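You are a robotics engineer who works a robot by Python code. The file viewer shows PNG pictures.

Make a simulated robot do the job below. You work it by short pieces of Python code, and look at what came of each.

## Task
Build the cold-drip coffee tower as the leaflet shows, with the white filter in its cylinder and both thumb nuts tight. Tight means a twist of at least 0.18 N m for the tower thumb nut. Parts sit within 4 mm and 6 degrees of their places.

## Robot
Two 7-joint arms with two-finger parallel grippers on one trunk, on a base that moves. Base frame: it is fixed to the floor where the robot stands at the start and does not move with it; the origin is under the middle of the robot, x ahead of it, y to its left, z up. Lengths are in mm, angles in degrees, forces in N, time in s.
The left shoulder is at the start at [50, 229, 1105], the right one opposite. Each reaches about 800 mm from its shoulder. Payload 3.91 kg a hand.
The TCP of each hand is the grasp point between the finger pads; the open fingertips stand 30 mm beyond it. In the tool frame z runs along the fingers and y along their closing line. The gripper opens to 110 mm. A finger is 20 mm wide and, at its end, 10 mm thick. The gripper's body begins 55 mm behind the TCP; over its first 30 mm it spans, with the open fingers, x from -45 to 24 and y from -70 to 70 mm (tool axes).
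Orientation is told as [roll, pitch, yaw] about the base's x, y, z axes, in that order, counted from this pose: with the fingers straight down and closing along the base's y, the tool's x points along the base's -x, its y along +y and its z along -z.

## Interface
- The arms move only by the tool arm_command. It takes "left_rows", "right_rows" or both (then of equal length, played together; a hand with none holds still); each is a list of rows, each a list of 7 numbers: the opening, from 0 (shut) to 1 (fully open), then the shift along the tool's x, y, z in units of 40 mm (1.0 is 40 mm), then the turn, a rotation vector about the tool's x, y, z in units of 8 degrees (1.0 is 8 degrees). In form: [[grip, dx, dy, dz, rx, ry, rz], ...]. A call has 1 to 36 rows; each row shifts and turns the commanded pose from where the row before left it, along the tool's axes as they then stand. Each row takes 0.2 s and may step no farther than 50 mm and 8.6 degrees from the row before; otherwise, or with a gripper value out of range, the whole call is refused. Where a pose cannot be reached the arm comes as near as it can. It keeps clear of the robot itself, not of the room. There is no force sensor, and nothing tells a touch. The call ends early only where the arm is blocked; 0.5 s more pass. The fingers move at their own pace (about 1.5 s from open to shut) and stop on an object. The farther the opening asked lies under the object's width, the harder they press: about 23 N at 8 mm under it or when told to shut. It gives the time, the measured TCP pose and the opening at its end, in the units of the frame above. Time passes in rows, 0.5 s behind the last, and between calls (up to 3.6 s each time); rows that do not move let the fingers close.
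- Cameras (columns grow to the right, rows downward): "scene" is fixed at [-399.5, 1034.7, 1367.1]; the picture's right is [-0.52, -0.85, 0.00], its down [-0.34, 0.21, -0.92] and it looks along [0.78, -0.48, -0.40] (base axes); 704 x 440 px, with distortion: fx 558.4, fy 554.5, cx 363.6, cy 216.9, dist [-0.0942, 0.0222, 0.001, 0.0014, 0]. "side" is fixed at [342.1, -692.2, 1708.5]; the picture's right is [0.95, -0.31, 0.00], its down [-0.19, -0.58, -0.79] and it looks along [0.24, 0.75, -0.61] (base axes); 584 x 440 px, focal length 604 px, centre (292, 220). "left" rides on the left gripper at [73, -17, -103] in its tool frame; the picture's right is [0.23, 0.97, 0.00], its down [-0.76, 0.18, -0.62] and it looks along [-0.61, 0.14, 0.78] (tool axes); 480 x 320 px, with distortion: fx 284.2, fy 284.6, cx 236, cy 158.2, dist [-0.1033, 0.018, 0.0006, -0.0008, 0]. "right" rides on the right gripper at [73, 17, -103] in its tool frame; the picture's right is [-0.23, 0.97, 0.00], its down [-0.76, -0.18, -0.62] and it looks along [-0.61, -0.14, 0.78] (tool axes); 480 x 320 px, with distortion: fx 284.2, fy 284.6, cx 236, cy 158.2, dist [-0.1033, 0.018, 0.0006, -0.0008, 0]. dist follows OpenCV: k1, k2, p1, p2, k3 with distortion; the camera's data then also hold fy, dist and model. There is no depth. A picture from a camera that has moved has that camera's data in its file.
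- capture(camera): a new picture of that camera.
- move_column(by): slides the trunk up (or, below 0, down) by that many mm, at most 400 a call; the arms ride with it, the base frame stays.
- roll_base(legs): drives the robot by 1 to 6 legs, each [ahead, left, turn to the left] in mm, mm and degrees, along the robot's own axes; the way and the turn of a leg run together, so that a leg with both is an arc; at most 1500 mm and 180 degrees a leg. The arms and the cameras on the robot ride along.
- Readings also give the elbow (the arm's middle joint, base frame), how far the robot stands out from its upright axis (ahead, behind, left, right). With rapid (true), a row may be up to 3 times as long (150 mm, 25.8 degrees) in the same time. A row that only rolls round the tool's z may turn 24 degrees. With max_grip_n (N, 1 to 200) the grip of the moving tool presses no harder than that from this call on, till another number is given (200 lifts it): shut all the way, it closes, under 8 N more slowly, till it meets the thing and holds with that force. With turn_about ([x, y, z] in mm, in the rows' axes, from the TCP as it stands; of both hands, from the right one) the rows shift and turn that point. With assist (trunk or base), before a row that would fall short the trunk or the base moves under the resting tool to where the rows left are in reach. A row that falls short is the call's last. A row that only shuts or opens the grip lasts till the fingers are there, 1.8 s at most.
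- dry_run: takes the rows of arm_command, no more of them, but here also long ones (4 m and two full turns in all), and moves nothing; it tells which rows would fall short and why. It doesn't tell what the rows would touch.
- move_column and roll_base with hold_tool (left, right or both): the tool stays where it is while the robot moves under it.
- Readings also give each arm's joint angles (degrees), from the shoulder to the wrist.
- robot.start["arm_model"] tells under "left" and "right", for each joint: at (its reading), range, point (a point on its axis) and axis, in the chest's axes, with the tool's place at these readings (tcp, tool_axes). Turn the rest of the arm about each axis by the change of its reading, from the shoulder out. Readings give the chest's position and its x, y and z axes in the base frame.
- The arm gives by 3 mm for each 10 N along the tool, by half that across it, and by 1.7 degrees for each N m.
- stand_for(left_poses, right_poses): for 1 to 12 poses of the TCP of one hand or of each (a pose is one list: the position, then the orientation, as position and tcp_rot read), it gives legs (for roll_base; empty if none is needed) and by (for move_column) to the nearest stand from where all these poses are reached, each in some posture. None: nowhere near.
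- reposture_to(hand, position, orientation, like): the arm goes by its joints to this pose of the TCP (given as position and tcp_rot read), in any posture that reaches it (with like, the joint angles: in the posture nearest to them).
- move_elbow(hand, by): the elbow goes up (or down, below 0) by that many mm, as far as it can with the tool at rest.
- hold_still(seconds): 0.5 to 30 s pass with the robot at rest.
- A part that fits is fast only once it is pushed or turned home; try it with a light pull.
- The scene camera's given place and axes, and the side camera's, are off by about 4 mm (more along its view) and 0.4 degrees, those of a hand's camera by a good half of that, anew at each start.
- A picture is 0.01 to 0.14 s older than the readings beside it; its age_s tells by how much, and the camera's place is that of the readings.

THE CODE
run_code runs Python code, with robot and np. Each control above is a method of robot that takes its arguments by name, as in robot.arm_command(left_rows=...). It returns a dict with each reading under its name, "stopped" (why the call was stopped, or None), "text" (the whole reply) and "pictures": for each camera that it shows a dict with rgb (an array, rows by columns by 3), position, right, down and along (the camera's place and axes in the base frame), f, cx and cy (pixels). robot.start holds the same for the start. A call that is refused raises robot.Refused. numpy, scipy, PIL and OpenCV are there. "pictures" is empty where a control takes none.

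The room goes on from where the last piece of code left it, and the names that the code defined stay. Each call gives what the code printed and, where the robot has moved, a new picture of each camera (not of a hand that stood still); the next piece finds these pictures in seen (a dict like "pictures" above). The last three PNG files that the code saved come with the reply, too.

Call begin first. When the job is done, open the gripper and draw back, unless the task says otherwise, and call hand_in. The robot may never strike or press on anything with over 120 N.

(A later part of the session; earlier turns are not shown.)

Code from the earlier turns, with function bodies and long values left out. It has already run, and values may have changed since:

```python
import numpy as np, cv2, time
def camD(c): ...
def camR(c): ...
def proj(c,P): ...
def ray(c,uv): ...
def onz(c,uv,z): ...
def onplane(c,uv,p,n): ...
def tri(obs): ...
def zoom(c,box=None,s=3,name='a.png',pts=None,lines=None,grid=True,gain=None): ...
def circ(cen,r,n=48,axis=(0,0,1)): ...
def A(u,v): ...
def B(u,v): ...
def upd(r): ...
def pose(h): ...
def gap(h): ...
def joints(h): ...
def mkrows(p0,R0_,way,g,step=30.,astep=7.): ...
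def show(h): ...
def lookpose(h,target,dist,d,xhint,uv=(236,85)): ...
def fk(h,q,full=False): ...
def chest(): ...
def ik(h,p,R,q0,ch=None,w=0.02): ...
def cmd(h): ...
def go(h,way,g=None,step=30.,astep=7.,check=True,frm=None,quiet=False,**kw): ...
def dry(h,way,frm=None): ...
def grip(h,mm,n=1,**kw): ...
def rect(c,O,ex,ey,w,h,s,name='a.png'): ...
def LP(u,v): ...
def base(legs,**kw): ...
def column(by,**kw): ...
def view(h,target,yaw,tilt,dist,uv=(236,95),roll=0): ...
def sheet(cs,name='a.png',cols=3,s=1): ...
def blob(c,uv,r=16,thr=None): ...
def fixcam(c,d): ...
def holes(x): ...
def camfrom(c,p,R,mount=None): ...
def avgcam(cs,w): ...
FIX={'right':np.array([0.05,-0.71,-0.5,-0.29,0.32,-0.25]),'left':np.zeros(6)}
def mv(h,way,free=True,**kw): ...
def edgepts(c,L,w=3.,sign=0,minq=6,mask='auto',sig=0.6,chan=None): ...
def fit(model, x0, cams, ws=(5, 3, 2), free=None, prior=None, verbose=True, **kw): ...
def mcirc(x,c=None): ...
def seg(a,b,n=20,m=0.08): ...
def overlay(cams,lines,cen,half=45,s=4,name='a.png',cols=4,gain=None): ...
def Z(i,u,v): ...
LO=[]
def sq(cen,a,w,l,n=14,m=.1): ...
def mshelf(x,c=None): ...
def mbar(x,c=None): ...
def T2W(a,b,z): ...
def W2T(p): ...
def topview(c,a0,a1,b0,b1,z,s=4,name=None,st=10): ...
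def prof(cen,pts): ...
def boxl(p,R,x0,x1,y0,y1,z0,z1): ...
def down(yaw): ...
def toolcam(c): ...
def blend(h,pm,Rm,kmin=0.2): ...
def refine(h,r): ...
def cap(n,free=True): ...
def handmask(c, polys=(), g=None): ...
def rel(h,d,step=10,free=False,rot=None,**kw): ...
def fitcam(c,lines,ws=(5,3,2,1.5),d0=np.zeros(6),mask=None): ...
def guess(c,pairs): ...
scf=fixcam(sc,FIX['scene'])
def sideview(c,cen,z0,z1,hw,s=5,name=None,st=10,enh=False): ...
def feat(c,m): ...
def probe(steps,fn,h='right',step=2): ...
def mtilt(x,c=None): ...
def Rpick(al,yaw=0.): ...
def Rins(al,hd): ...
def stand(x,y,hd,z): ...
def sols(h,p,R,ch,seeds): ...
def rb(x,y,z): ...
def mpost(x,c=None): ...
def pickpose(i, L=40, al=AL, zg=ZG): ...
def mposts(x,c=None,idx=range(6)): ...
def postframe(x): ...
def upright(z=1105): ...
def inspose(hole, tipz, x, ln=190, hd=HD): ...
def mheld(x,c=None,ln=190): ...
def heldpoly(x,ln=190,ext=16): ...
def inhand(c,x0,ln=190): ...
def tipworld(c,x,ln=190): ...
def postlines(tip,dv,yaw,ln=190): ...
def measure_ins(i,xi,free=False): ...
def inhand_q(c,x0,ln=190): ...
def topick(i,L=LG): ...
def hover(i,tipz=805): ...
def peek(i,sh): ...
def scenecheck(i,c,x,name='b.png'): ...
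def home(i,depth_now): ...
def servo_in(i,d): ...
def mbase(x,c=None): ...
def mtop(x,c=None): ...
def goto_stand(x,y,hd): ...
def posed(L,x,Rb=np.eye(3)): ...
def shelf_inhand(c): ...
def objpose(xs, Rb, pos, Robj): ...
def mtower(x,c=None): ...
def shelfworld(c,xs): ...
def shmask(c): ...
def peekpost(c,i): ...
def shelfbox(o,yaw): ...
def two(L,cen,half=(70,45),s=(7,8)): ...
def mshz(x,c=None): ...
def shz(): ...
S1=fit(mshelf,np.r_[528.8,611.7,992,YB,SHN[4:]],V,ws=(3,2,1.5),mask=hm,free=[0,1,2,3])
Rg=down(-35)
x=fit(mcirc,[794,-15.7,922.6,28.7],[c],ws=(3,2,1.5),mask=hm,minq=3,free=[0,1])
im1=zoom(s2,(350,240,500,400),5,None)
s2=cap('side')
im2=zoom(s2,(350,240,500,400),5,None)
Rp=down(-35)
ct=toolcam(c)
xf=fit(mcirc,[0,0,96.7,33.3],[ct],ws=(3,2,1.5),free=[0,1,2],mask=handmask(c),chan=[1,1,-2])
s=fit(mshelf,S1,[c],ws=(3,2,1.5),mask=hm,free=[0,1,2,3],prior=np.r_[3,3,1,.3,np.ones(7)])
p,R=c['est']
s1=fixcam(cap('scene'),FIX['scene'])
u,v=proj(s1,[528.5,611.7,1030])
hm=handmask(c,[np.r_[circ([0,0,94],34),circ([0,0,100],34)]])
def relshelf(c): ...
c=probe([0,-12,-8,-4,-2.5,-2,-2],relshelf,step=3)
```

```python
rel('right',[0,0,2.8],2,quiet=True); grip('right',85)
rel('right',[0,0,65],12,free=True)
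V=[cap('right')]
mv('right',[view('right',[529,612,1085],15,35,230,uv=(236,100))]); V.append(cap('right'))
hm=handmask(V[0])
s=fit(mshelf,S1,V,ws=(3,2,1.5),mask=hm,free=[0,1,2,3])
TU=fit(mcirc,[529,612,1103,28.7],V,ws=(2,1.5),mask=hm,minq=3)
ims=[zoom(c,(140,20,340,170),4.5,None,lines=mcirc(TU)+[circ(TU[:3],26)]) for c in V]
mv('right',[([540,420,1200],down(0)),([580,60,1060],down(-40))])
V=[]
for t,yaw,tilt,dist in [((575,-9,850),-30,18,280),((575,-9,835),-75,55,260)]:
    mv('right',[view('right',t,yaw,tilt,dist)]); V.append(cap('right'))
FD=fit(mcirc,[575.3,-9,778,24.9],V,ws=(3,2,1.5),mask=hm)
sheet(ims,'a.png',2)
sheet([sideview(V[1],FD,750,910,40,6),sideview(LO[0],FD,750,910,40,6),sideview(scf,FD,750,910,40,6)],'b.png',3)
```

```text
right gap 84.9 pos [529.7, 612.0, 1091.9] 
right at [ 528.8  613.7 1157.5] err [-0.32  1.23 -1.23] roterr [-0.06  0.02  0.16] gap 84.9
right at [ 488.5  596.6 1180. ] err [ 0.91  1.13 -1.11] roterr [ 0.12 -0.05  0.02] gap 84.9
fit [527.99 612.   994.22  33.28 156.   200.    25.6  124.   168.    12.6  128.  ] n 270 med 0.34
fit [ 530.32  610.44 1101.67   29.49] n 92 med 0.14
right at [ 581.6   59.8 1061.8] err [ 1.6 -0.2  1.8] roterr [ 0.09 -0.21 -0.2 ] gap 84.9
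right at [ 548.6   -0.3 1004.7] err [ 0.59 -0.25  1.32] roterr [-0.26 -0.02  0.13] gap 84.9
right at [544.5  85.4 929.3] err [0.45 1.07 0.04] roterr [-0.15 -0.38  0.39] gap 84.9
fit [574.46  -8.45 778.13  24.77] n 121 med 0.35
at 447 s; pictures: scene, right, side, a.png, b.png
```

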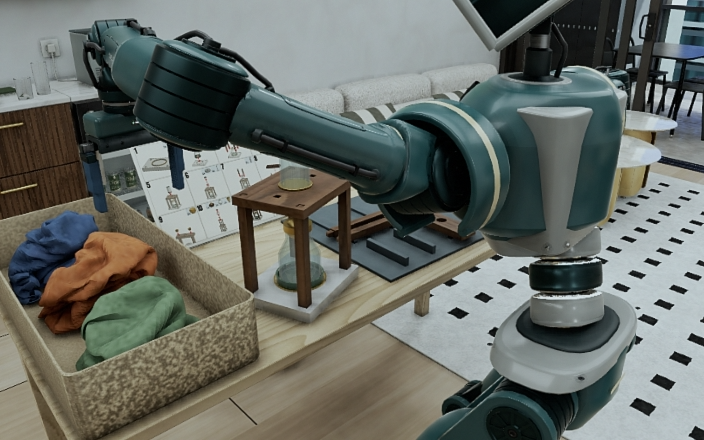

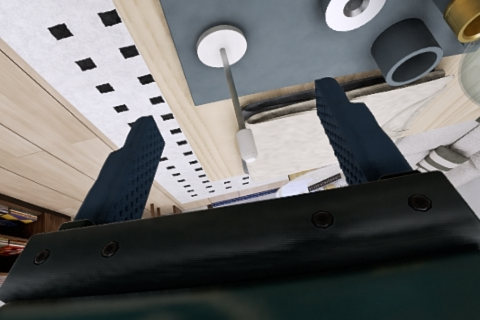

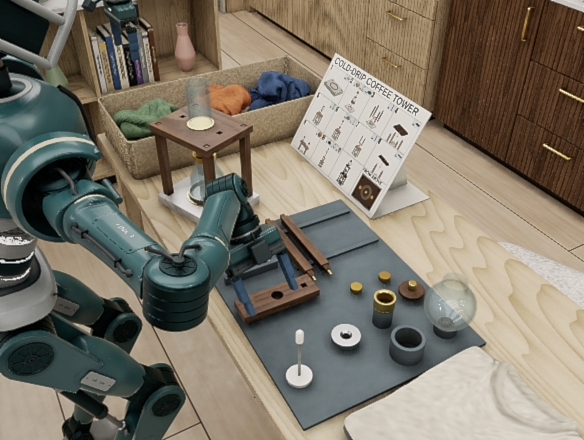

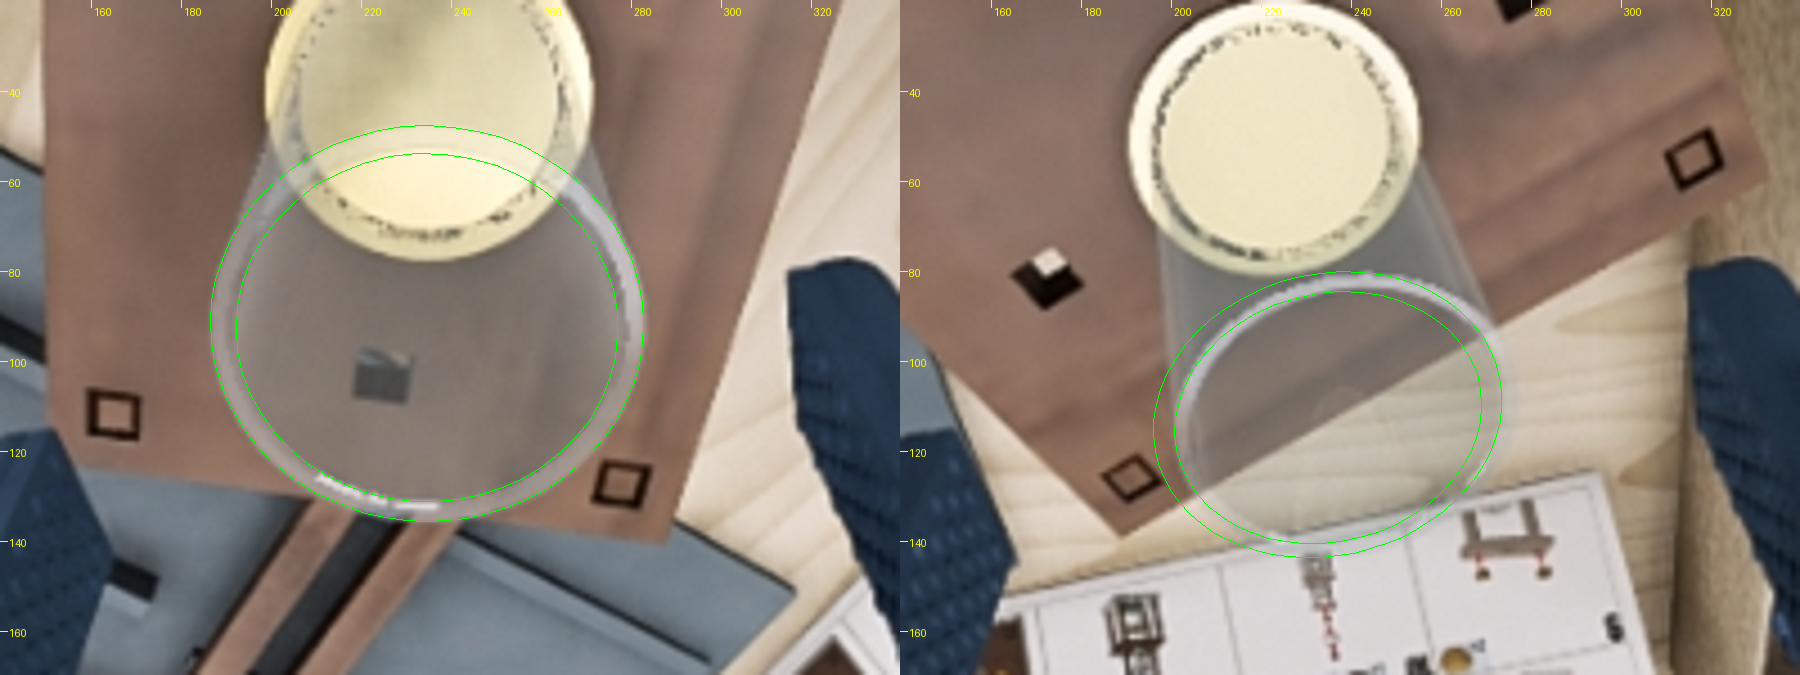

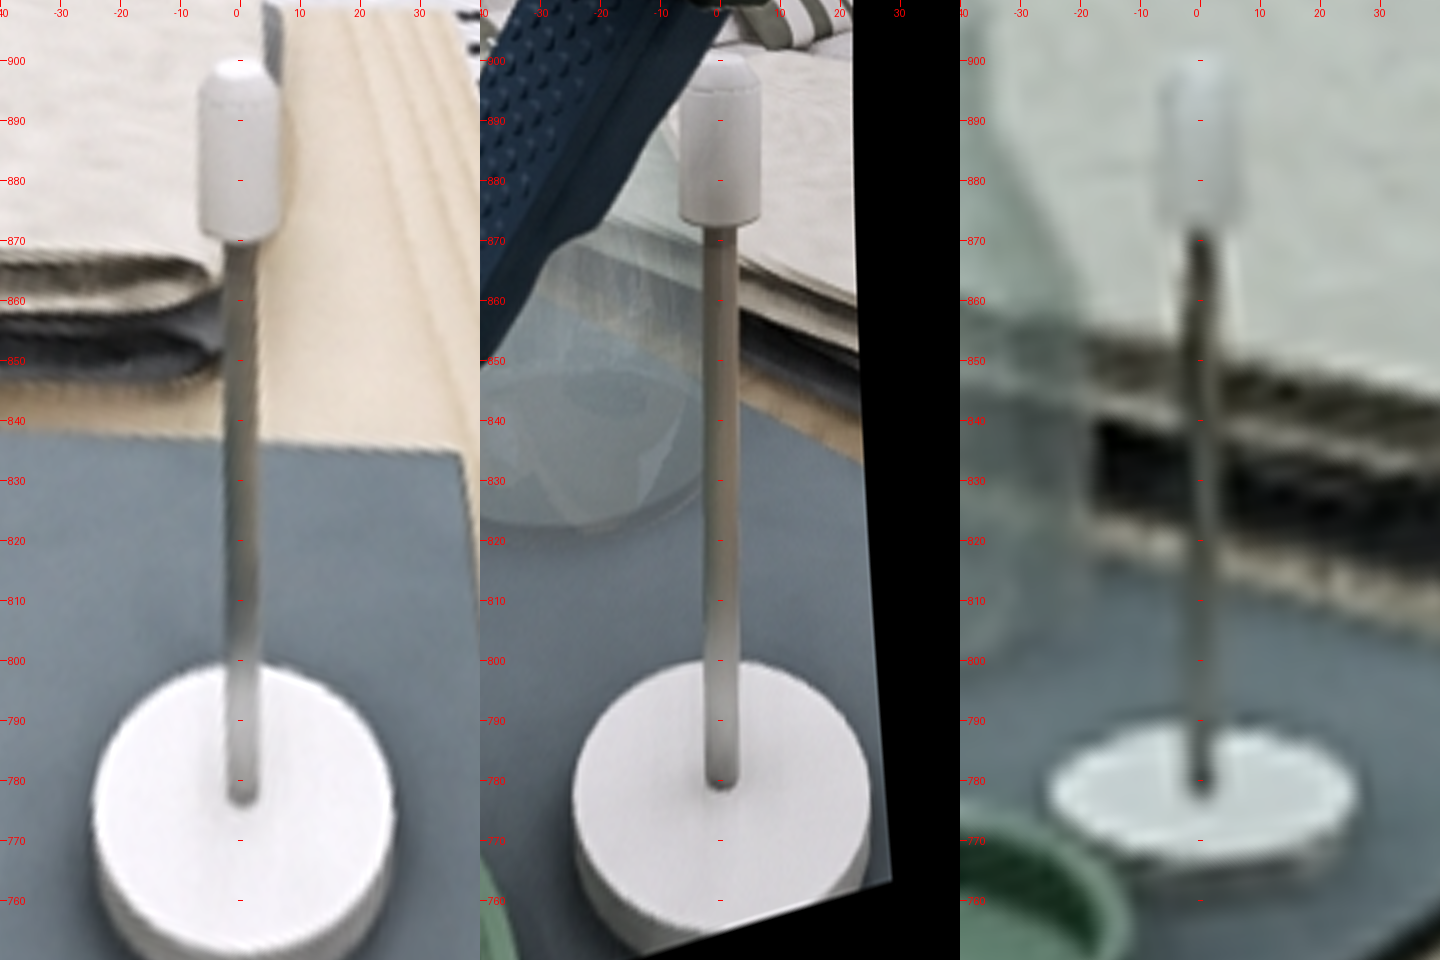

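```python
Rg=down(-50)
mv('right',[([560,60,1000],Rg)])
column(115)
grip('right',45)
mv('right',[([575,-9,1010],Rg),([575,-9,950],Rg,15)]); show('right')
c=cap('right'); hm=handmask(c)
x=fit(mcirc,[575,-9,778,24.9],[c],ws=(3,2,1.5),mask=hm,free=[0,1])
k=fit(mcirc,[575,-9,895.5,7],[c],ws=(2,1.5),mask=hm,free=[0,1],minq=3)
zoom(c,(160,0,310,150),6,'a.png',lines=mcirc(x)+mcirc(k)+prof(x,[(873,7),(899.5,4.5)]))
```

```text
right at [561.6  57.5 999.7] err [ 1.6 -2.5 -0.3] roterr [ 0.06 -0.08  0.1 ] gap 84.9
chest [128.1, 388.7, 1249.9] None
right gap 44.2 pos [561.4, 59.5, 1115.4] 
right at [571.9  -9.6 948.1] err [-3.1 -0.6 -1.9] roterr [-0.26  0.31  0.1 ] gap 44.2
right pos [571.9, -9.6, 948.1] rot [-0.4, 0.0, -49.9] gap 44.2 q [91.2, 95.7, -111.9, 105.4, -95.9, 70.5, -103.2] elb [313.8, -119.6, 1242.6] t 455.3
fit [574.28  -7.35 778.    24.9 ] n 59 med 0.13
fit [573.9  -7.2 895.5   7. ] n 46 med 0.33
at 455 s; pictures: scene, right, left, side, a.png
```

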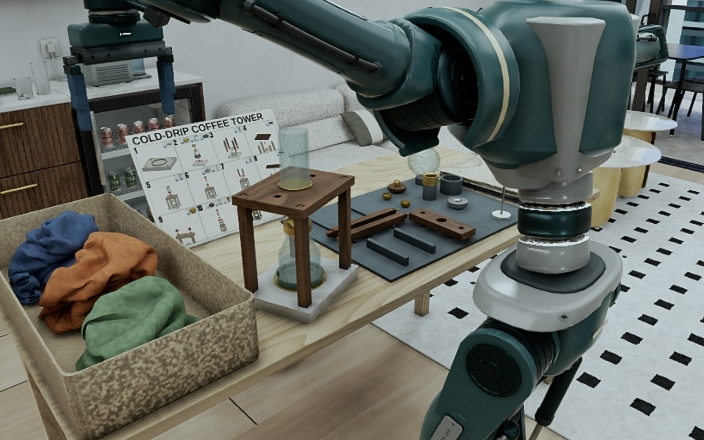

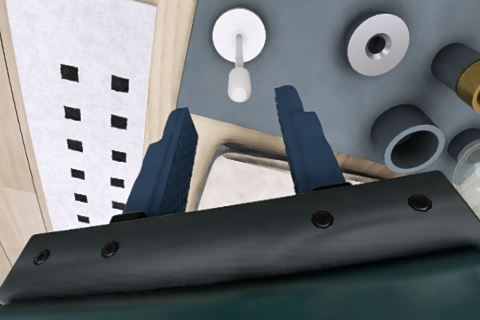

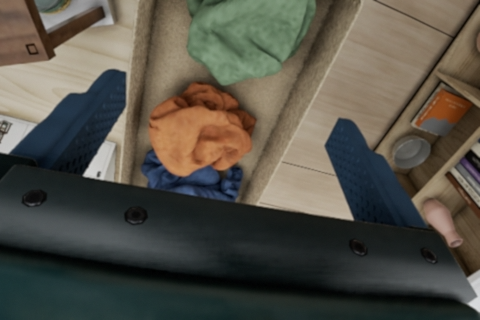

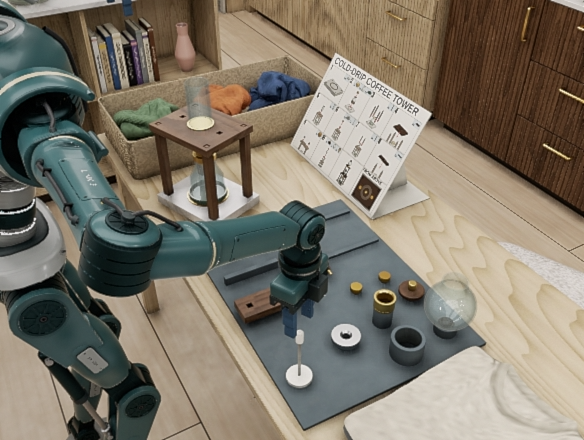

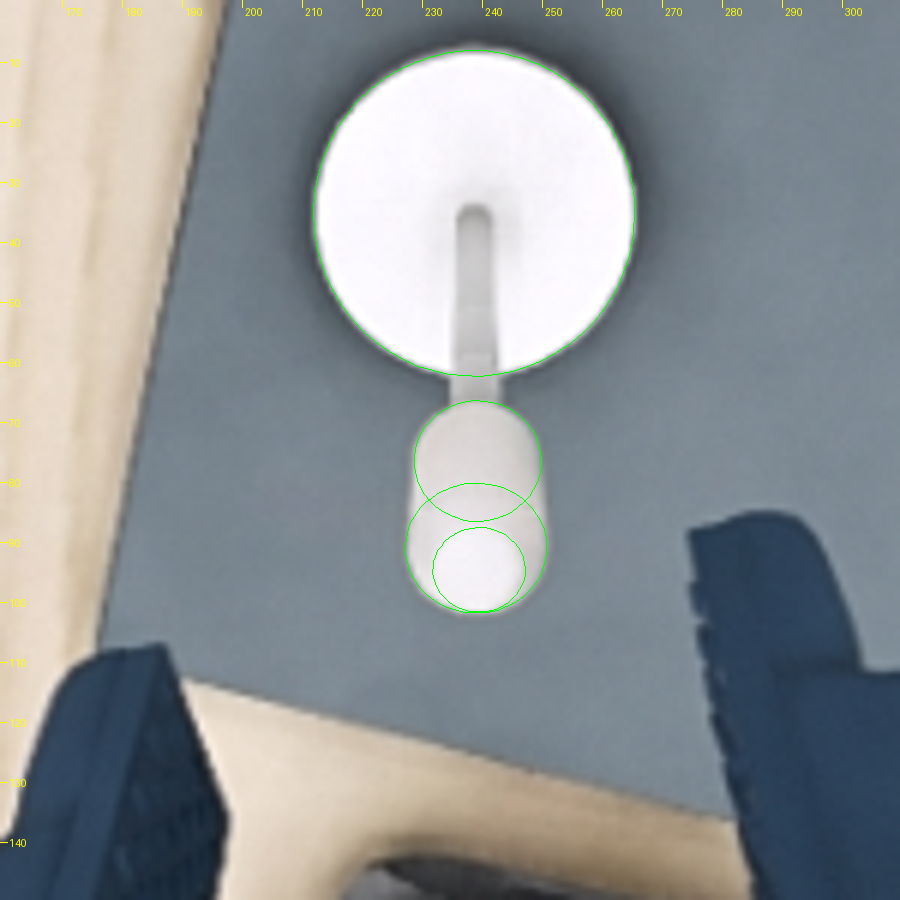

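```python
def centre_on(c,P,z,step=10):
    p,R=c['est']; j=p+R@[0,-0.4,(p[2]-P[2])]
    d=np.array([P[0]-j[0],P[1]-j[1],z-p[2]]); print('move',d)
    rel(c['name'],[d[0],d[1],d[2]*.3],step,quiet=True); rel(c['name'],[0,0,d[2]*.7],step)
centre_on(c,(x[:3]*[1,1,0]+k[:3]*[1,1,2])/2,910.5)
grip('right',2,max_grip_n=15); grip('right',2,n=2)
rel('right',[0,0,15],5,quiet=True); rel('right',[0,0,100],20,free=True)
c=cap('right'); hm=handmask(c)
xd=fit(mcirc,[0,-.4,132.5,24.85],[toolcam(c)],ws=(3,2,1.5),mask=hm,free=[0,1,2],prior=[3,3,1.5,1])
zoom(toolcam(c),(160,0,310,150),6,'a.png',lines=mcirc(xd)+[circ([0,-.4,15],7)])
```

```text
move [  2.03   2.73 -37.7 ]
right at [575.3  -8.  913.2] err [ 0.27 -1.23  2.4 ] roterr [-0.19  0.18 -0.09] gap 44.2
right gap 12.8 pos [575.0, -8.0, 913.0] 
right gap 12.8 pos [575.0, -8.0, 913.0] 
right at [ 573.8   -5.7 1028.9] err [-1.23  1.07  3.1 ] roterr [0.02 0.09 0.01] gap 12.8
fit [  0.34  -0.1  132.69  24.85] n 62 med 0.24
at 462 s; pictures: scene, right, side, a.png
```

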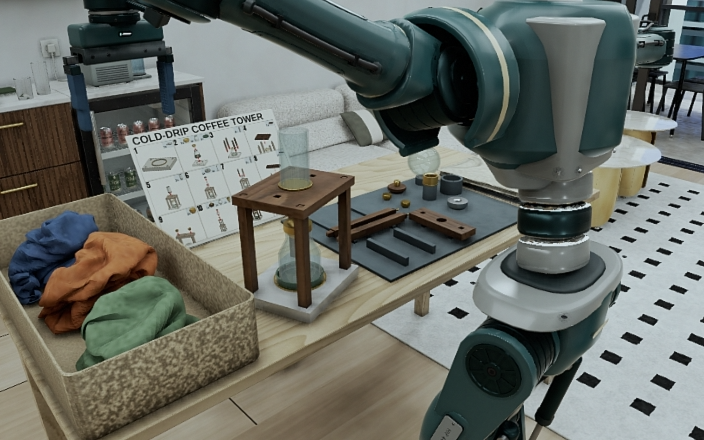

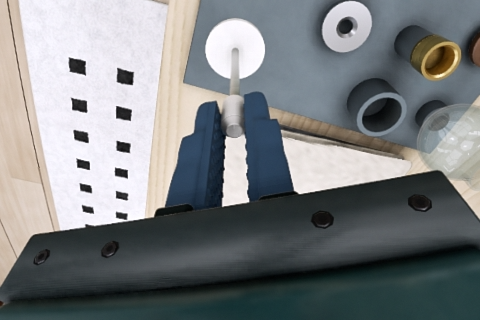

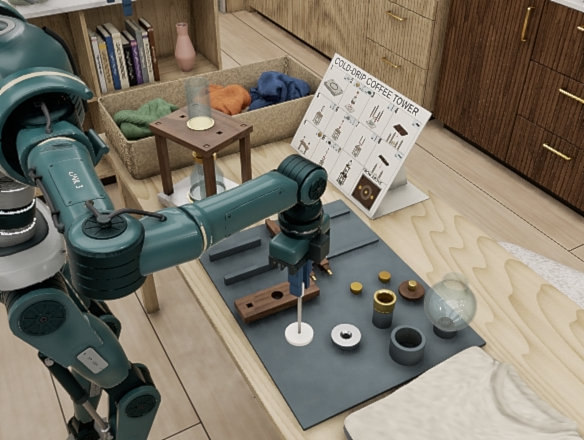

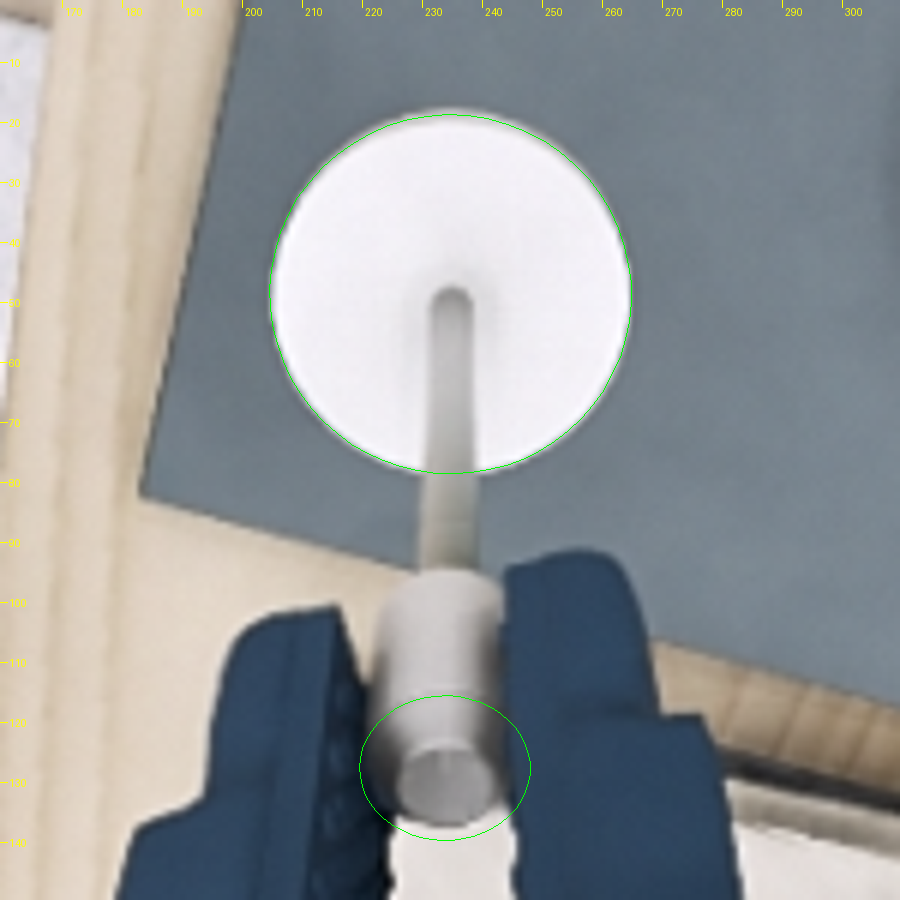

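```python
Rp=down(-35)
mv('right',[([640,100,1150],Rg),([630,380,1280],down(-40)),([529,612,1280],Rp),([529,612,1257],Rp,8)],step=25); show('right')
c=cap('right'); 
xd2=fit(mcirc,xd,[toolcam(c)],ws=(2,1.5),mask=handmask(c),free=[0,1,2],prior=[3,3,1.5,1])
hm=handmask(c,[np.r_[circ([0,0,132],25),circ([0,0,143],25)],np.r_[circ([0,0,132],4),circ([0,0,10],8)]])
s=fit(mshelf,S1,[c],ws=(3,2,1.5),mask=hm,free=[0,1,2,3],prior=np.r_[3,3,1.5,.3,np.ones(7)])
tu=fit(mcirc,[s[0]+.6,s[1]+.3,s[2]+110,28.8],[c],ws=(2,1.5),mask=hm,minq=3,free=[0,1])
p,R=c['est']; print('disc',p+R@xd2[:3])
s1=fixcam(cap('scene'),FIX['scene']); u,v=proj(s1,[528.5,611.7,1110])
sheet([zoom(c,(160,0,310,120),6,None,lines=mshelf(s)+mcirc(tu)+[circ(p+R@xd2[:3],24.85)]),zoom(s1,(u-45,v-36,u+45,v+36),10,None)],'a.png',2)
```

```text
right at [ 532.6  611.8 1257.4] err [ 3.6 -0.2  0.4] roterr [-0.14 -0.02 -0.3 ] gap 12.8
right pos [532.6, 611.8, 1257.4] rot [-0.1, -0.1, -35.3] gap 12.8 q [117.2, -8.8, -91.7, 56.8, -64.0, 99.7, -61.2] elb [481.3, 321.9, 1389.1] t 469.7
fit [ -0.86  -0.42 135.03  24.85] n 62 med 0.14
fit [527.21 610.97 992.77  33.27 156.   200.    25.6  124.   168.    12.6  128.  ] n 69 med 0.25
fit [ 527.22  611.55 1102.77   28.8 ] n 30 med 0.15
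disc [ 531.04  610.8  1122.14]
at 470 s; pictures: scene, right, side, a.png
```

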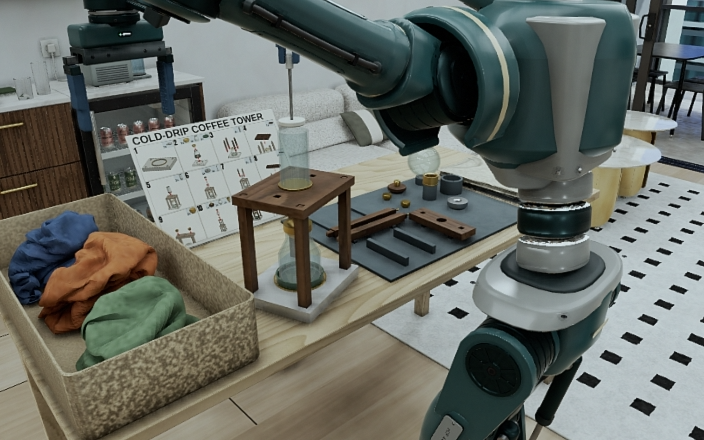

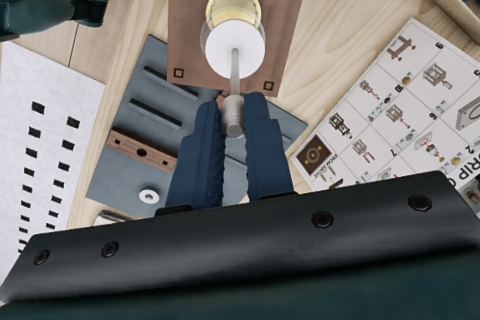

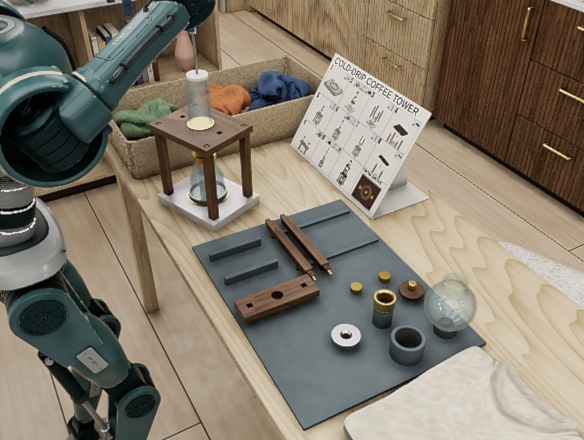

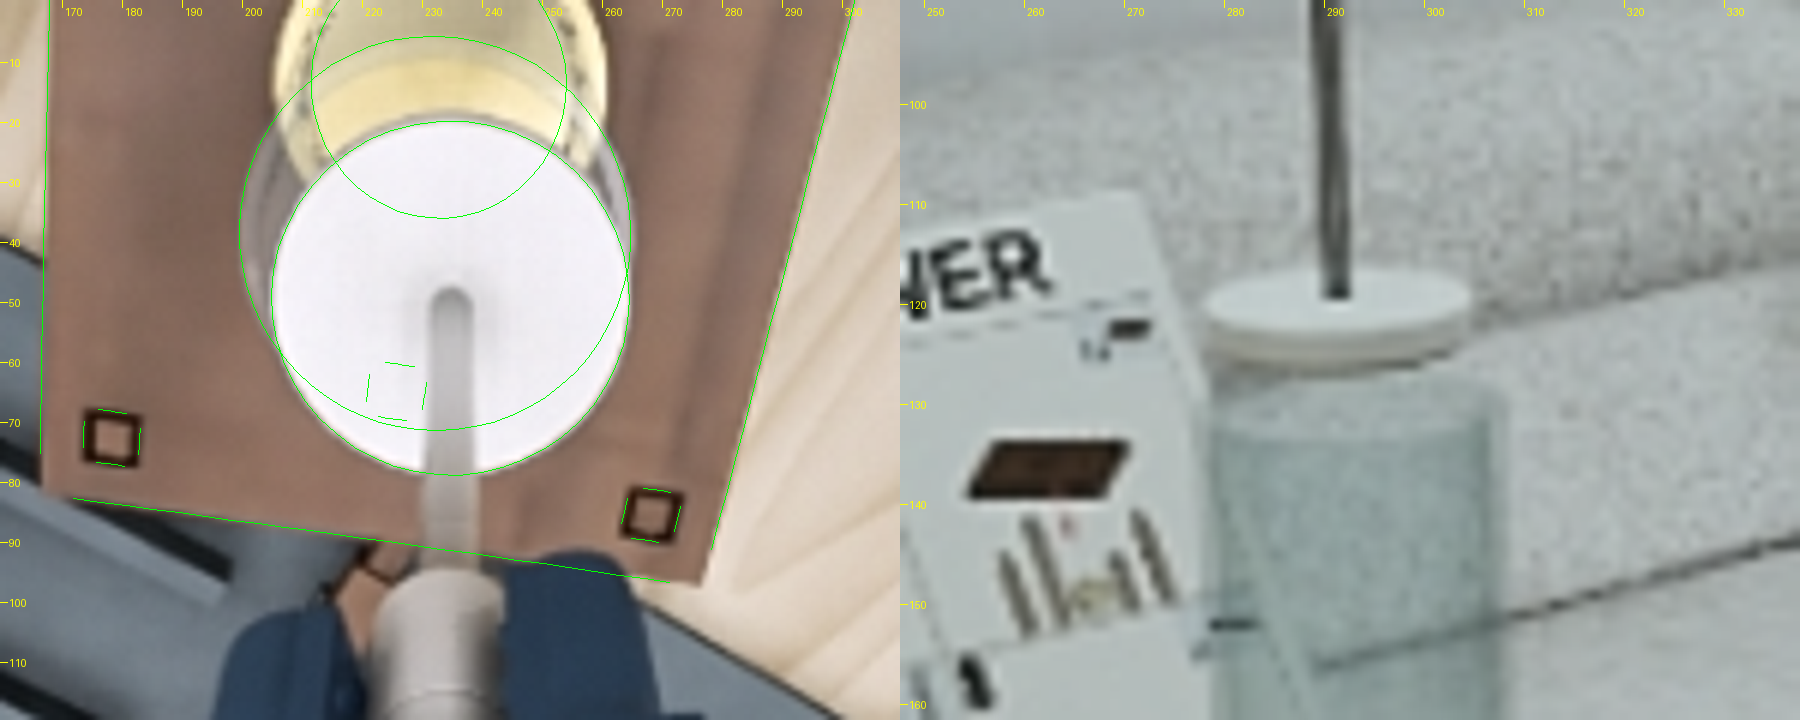

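```python
rel('right',[-3.4,0.6,-6],3,free=True)
def disc_off(c):
    s=fit(mshelf,S1,[c],ws=(3,2,1.5),mask=hm,free=[0,1,2,3],prior=np.r_[3,3,2.5,.3,np.ones(7)],verbose=False)
    tu=fit(mcirc,[s[0]+.3,s[1]+.4,s[2]+110,28.8],[c],ws=(2,1.5),mask=hm,minq=3,free=[0,1],verbose=False)
    x=fit(mcirc,[-.3,-.3,133.8,24.85],[toolcam(c)],ws=(2,1.5),mask=handmask(c),free=[0,1],verbose=False)
    p,R=c['est']; d=p+R@x[:3]; print('inhand',x[:2],'disc-shelf',d-s[:3],'disc-tube',d-tu[:3]); return d-s[:3]
c=cap('right'); disc_off(c)
s1=fixcam(cap('scene'),FIX['scene']); u,v=proj(s1,[528.5,611.7,1105]); s2=fixcam(cap('side'),FIX['side']); u2,v2=proj(s2,[528.5,611.7,1105])
sheet([zoom(c,(190,0,280,90),7,None),zoom(s1,(u-22,v-22,u+23,v+23),14,None),zoom(s2,(u2-22,v2-22,u2+23,v2+23),14,None)],'a.png',3)
```

```text
right at [ 529.6  612.9 1251. ] err [ 3.09  0.45 -0.1 ] roterr [-0.05  0.05 -0.2 ] gap 12.8
inhand [-0.53 -0.33] disc-shelf [  1.15   0.74 124.28] disc-tube [ 0.71 -0.06 14.28]
at 471 s; pictures: scene, right, side, a.png
```

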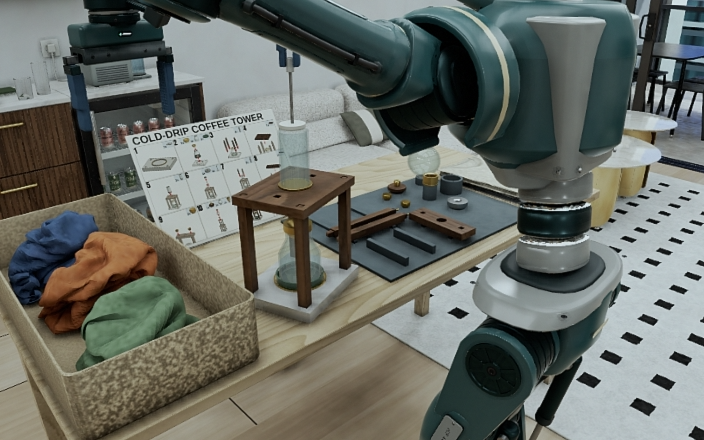

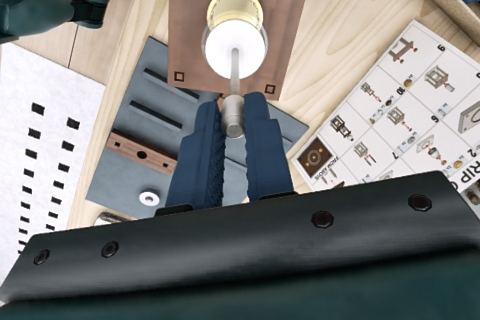

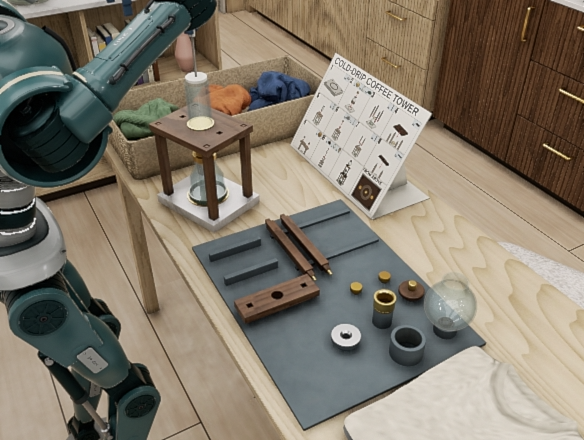

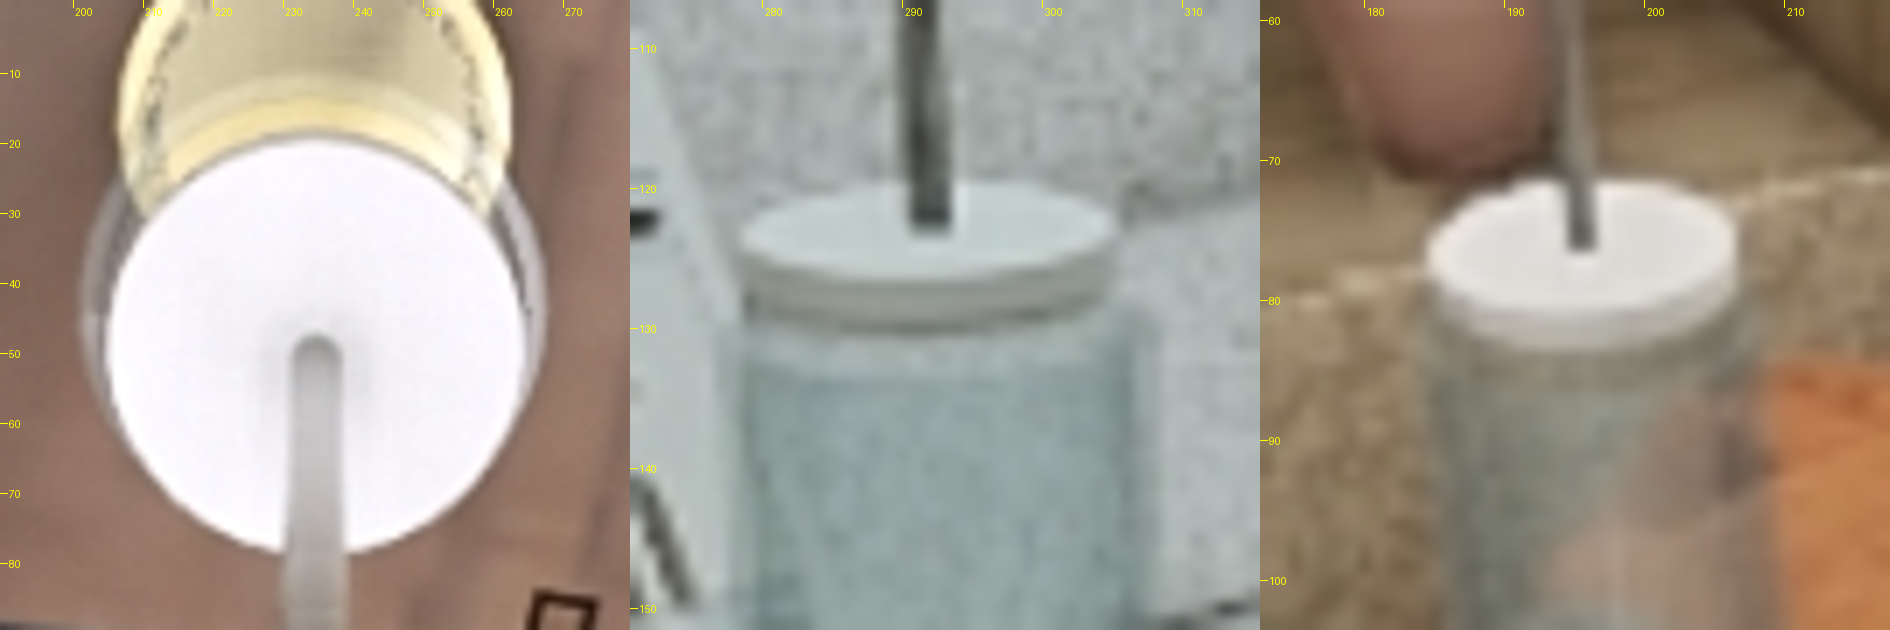

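```python
rel('right',[-0.7,-0.1,-2],2,quiet=True)
def relshelf2(c,hm_):
    s=fit(mshelf,S1,[c],ws=(3,2,1.5),mask=hm_,free=[0,1,2,3],prior=np.r_[3,3,4,.3,np.ones(7)],verbose=False)
    x=fit(mcirc,[-.3,-.3,133.8,24.85],[toolcam(c)],ws=(2,1.5),mask=handmask(c),free=[0,1],verbose=False)
    p,R=c['est']; print('   inhand',x[:2]); return p+R@x[:3]-s[:3]
last=None
for dz in (0,-4,-4,-5,-20,-30,-30,-15):
    if dz: rel('right',[0,0,dz],2 if dz>-6 else 6,quiet=True)
    c=cap('right',False); f=relshelf2(c,hm); e=f[2]-cmd('right')[0][2]; print(cmd('right')[0],pose('right')[0],f,round(e,1))
    if last is None: last=e
    if e-last>3: print('resistance'); break
```

```text
inhand [-0.56 -0.3 ]
[ 526.78  612.24 1249.36] [ 529.3  612.5 1250.3] [  0.8    0.24 123.03] -1126.3
   inhand [-0.57 -0.34]
[ 526.78  612.24 1245.36] [ 528.2  614.1 1245.7] [  0.24   1.02 118.55] -1126.8
   inhand [-0.49 -0.34]
[ 526.78  612.24 1241.36] [ 529.2  612.8 1242.2] [ -0.05   0.23 114.92] -1126.4
   inhand [-0.49 -0.39]
[ 526.78  612.24 1236.36] [ 528.7  613.2 1237. ] [  0.18   1.04 109.32] -1127.0
   inhand [-0.61 -0.39]
[ 526.78  612.24 1216.36] [ 528.4  613.9 1217.3] [ 0.18  1.28 90.87] -1125.5
   inhand [-0.41 -0.23]
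[ 526.78  612.24 1186.36] [ 527.8  612.4 1187.1] [-0.38  0.68 59.42] -1126.9
   inhand [-0.61 -0.02]
[ 526.78  612.24 1156.36] [ 526.9  611.2 1155.4] [-0.05  0.2  28.8 ] -1127.6
   inhand [-0.66 -0.08]
[ 526.78  612.24 1141.36] [ 529.2  613.7 1141.5] [ 0.29  0.55 14.82] -1126.5
at 479 s; pictures: scene, right, side
```

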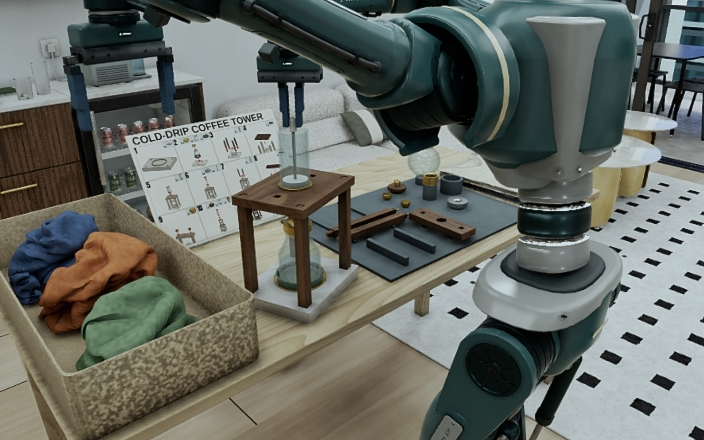

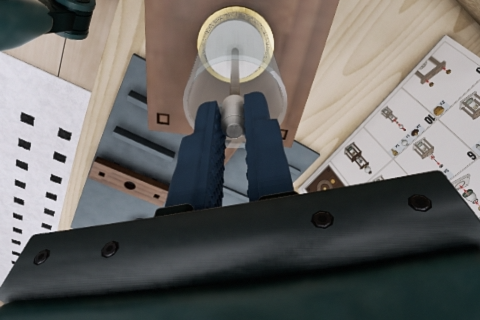

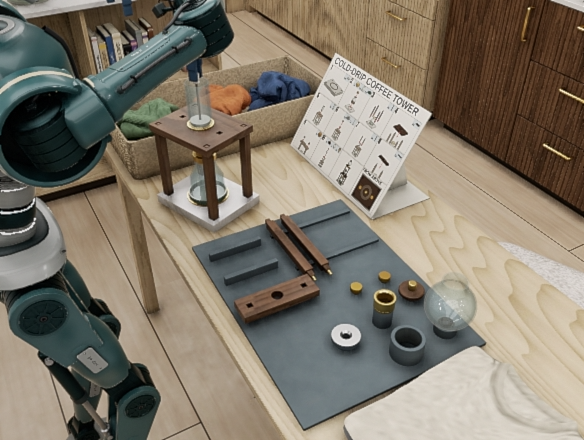

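```python
for dz in (-2,-2,-2,-2):
    rel('right',[0,0,dz],2,quiet=True)
    c=cap('right',False); f=relshelf2(c,hm); e=f[2]-cmd('right')[0][2]; print(cmd('right')[0],pose('right')[0],f,round(e,1))
    if e-last>2.2: print('resistance'); break
s1=fixcam(cap('scene'),FIX['scene']); sideview(s1,[528.5,612],970,1150,55,5,'a.png')
```

```text
inhand [-0.62 -0.08]
[ 526.78  612.24 1139.36] [ 529.   613.8 1141. ] [ 0.19  0.66 14.16] -1125.2
   inhand [-0.68 -0.03]
[ 526.78  612.24 1137.36] [ 528.9  613.7 1141. ] [ 0.22  0.73 14.12] -1123.2
resistance
at 479 s; pictures: scene, side, a.png
```

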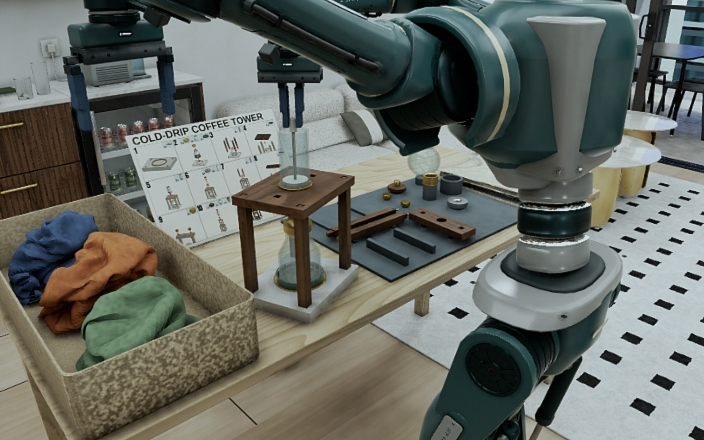

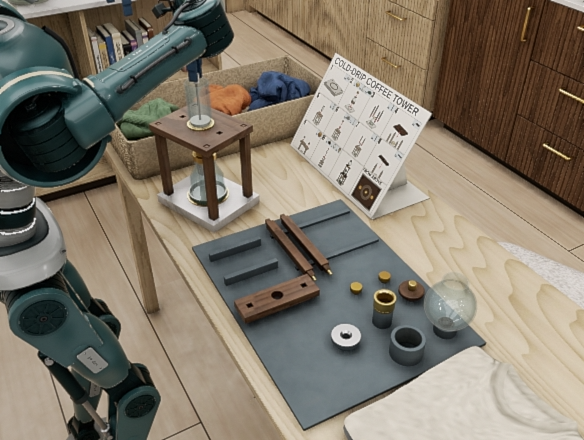

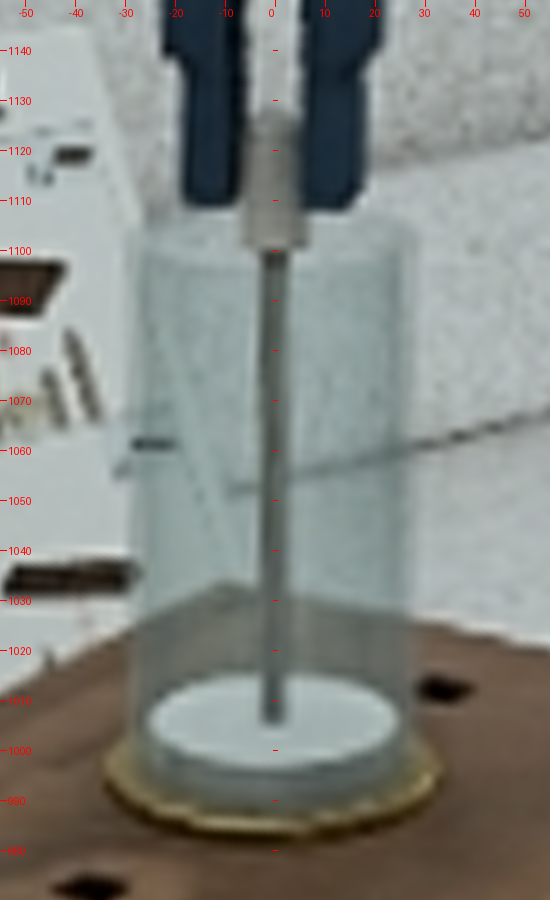

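```python
rel('right',[0,0,3],2,quiet=True); grip('right',40)
rel('right',[0,0,40],10,free=True); grip('right',85)
c=cap('right'); hm=handmask(c)
s=fit(mshelf,S1,[c],ws=(3,2,1.5),mask=hm,free=[0,1,2,3],prior=np.r_[3,3,2.5,.3,np.ones(7)])
tu=fit(mcirc,[s[0]+.3,s[1]+.4,s[2]+110,28.8],[c],ws=(2,1.5),mask=hm,minq=3,free=[0,1])
kn=fit(mcirc,[s[0]+.3,s[1]+.4,s[2]+135.5,4.4],[c],ws=(2,1.5),mask=hm,minq=3,free=[0,1])
print(tu[:3]-s[:3],kn[:3]-s[:3]); im1=zoom(c,(160,20,310,170),5,None,lines=mcirc(tu)+mcirc(kn))
Rg=down(-50)
mv('right',[([560,500,1200],down(-40)),([660,150,1100],Rg),([692,47.5,900],Rg),([692,47.5,850],Rg,15)])
c=cap('right'); hm=handmask(c)
x=fit(mcirc,[692,47.5,788,29],[c],ws=(3,2,1.5),mask=hm,free=[0,1,3])
sheet([im1,zoom(c,(160,20,310,170),5,None,lines=mcirc(x))],'a.png',2)
```

```text
right gap 40.0 pos [527.1, 612.0, 1140.5] 
right at [ 528.4  611.5 1179.7] err [ 1.62 -0.74 -0.66] roterr [-0.   -0.11 -0.13] gap 40.0
right gap 85.4 pos [528.4, 611.5, 1179.8] 
fit [528.39 610.35 992.9   33.24 156.   200.    25.6  124.   168.    12.6  128.  ] n 112 med 0.19
fit [ 528.82  611.39 1102.9    28.8 ] n 60 med 0.46
fit [ 528.24  611.27 1128.4     4.4 ] n 53 med 0.26
[  0.43   1.03 110.  ] [ -0.15   0.91 135.5 ]
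right at [691.5  47.7 849.6] err [-0.5  0.2 -0.4] roterr [ 0.14 -0.01 -0.  ] gap 85.4
fit [690.87  45.88 788.    29.33] n 61 med 0.11
at 489 s; pictures: scene, right, side, a.png
```

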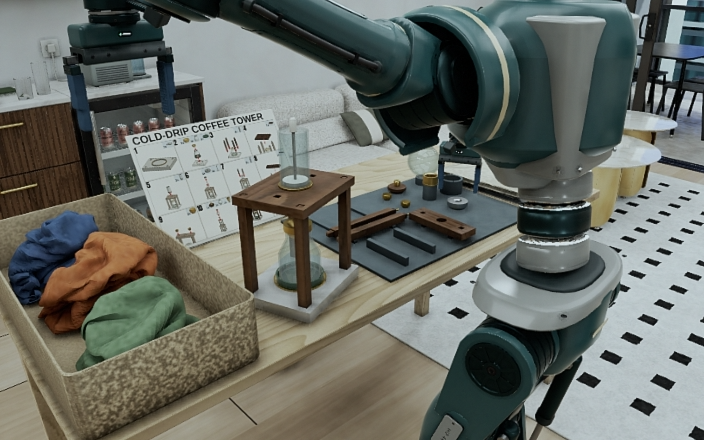

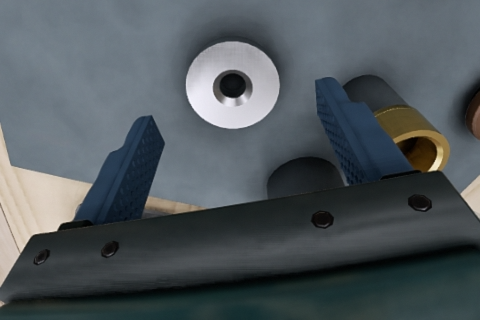

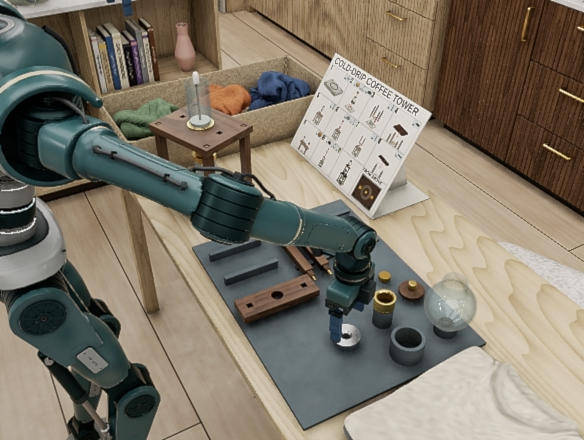

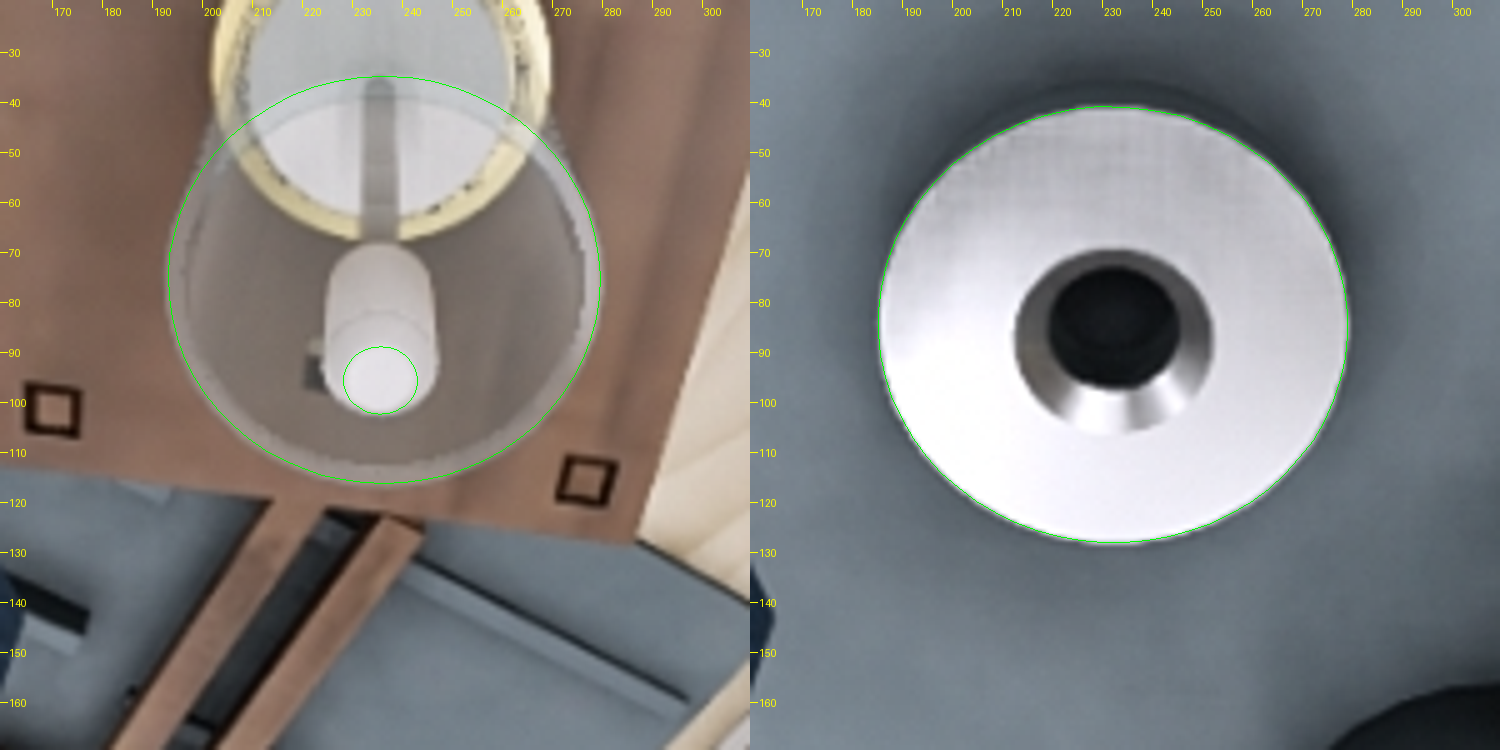

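```python
grip('right',74)
centre_on(c,x[:3],808.5)
grip('right',44,max_grip_n=16); grip('right',44,n=2)
rel('right',[0,0,15],5,quiet=True); rel('right',[0,0,100],20,free=True,quiet=True)
c=cap('right'); xc=fit(mcirc,[0,-.4,20.5,29.1],[toolcam(c)],ws=(3,2,1.5),mask=handmask(c),free=[0,1,2])
Rp=down(-35)
mv('right',[([660,150,1100],Rg),([600,420,1205],down(-40)),([528.7,611.8,1205],Rp),([528.7,611.8,1180],Rp,8)],step=25)
c=cap('right'); hm=handmask(c,[np.r_[circ([0,0,20],30),circ([0,0,33],30),circ([0,0,41],26)]])
def capoff(c):
    s=fit(mshelf,S1,[c],ws=(3,2,1.5),mask=hm,free=[0,1,2,3],prior=np.r_[3,3,2,.3,np.ones(7)])
    return s
s=capoff(c)
tu=fit(mcirc,[s[0]+.3,s[1]+.4,s[2]+110,28.8],[c],ws=(2.5,1.5),mask=hm,minq=3,free=[0,1])
fl=fit(mcirc,[s[0]+.3,s[1]+.4,s[2]+3,33.3],[c],ws=(2.5,1.5),mask=hm,free=[0,1])
p,R=c['est']; print('cap',p+R@xc[:3])
s1=fixcam(cap('scene'),FIX['scene']); u,v=proj(s1,[528.5,611.7,1130])
sheet([zoom(c,(130,0,340,150),4.5,None,lines=mshelf(s)+mcirc(tu)+mcirc(fl)+[circ(p+R@xc[:3],29.1)]),zoom(s1,(u-35,v-34,u+35,v+34),10,None)],'a.png',2)
```

```text
right gap 74.4 pos [691.6, 47.9, 849.9] 
move [ -0.64  -1.34 -41.35]
right at [691.   46.4 809.3] err [-0.27  0.34  0.73] roterr [ 0.29  0.03 -0.  ] gap 74.4
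right gap 55.5 pos [691.1, 46.7, 809.4] 
right gap 55.5 pos [691.1, 46.7, 809.4] 
fit [ 0.5 -0.5 20.2 29.1] n 34 med 0.1
right at [ 530.1  614.3 1177.8] err [ 1.4  2.5 -2.2] roterr [-0.31 -0.27 -0.3 ] gap 55.5
fit [529.65 608.25 993.17  33.17 156.   200.    25.6  124.   168.    12.6  128.  ] n 69 med 0.22
fit [ 530.02  608.71 1103.17   28.8 ] n 17 med 0.33
fit [528.38 611.03 996.17  33.3 ] n 35 med 0.16
cap [ 528.29  613.05 1158.32]
at 504 s; pictures: scene, right, side, a.png
```

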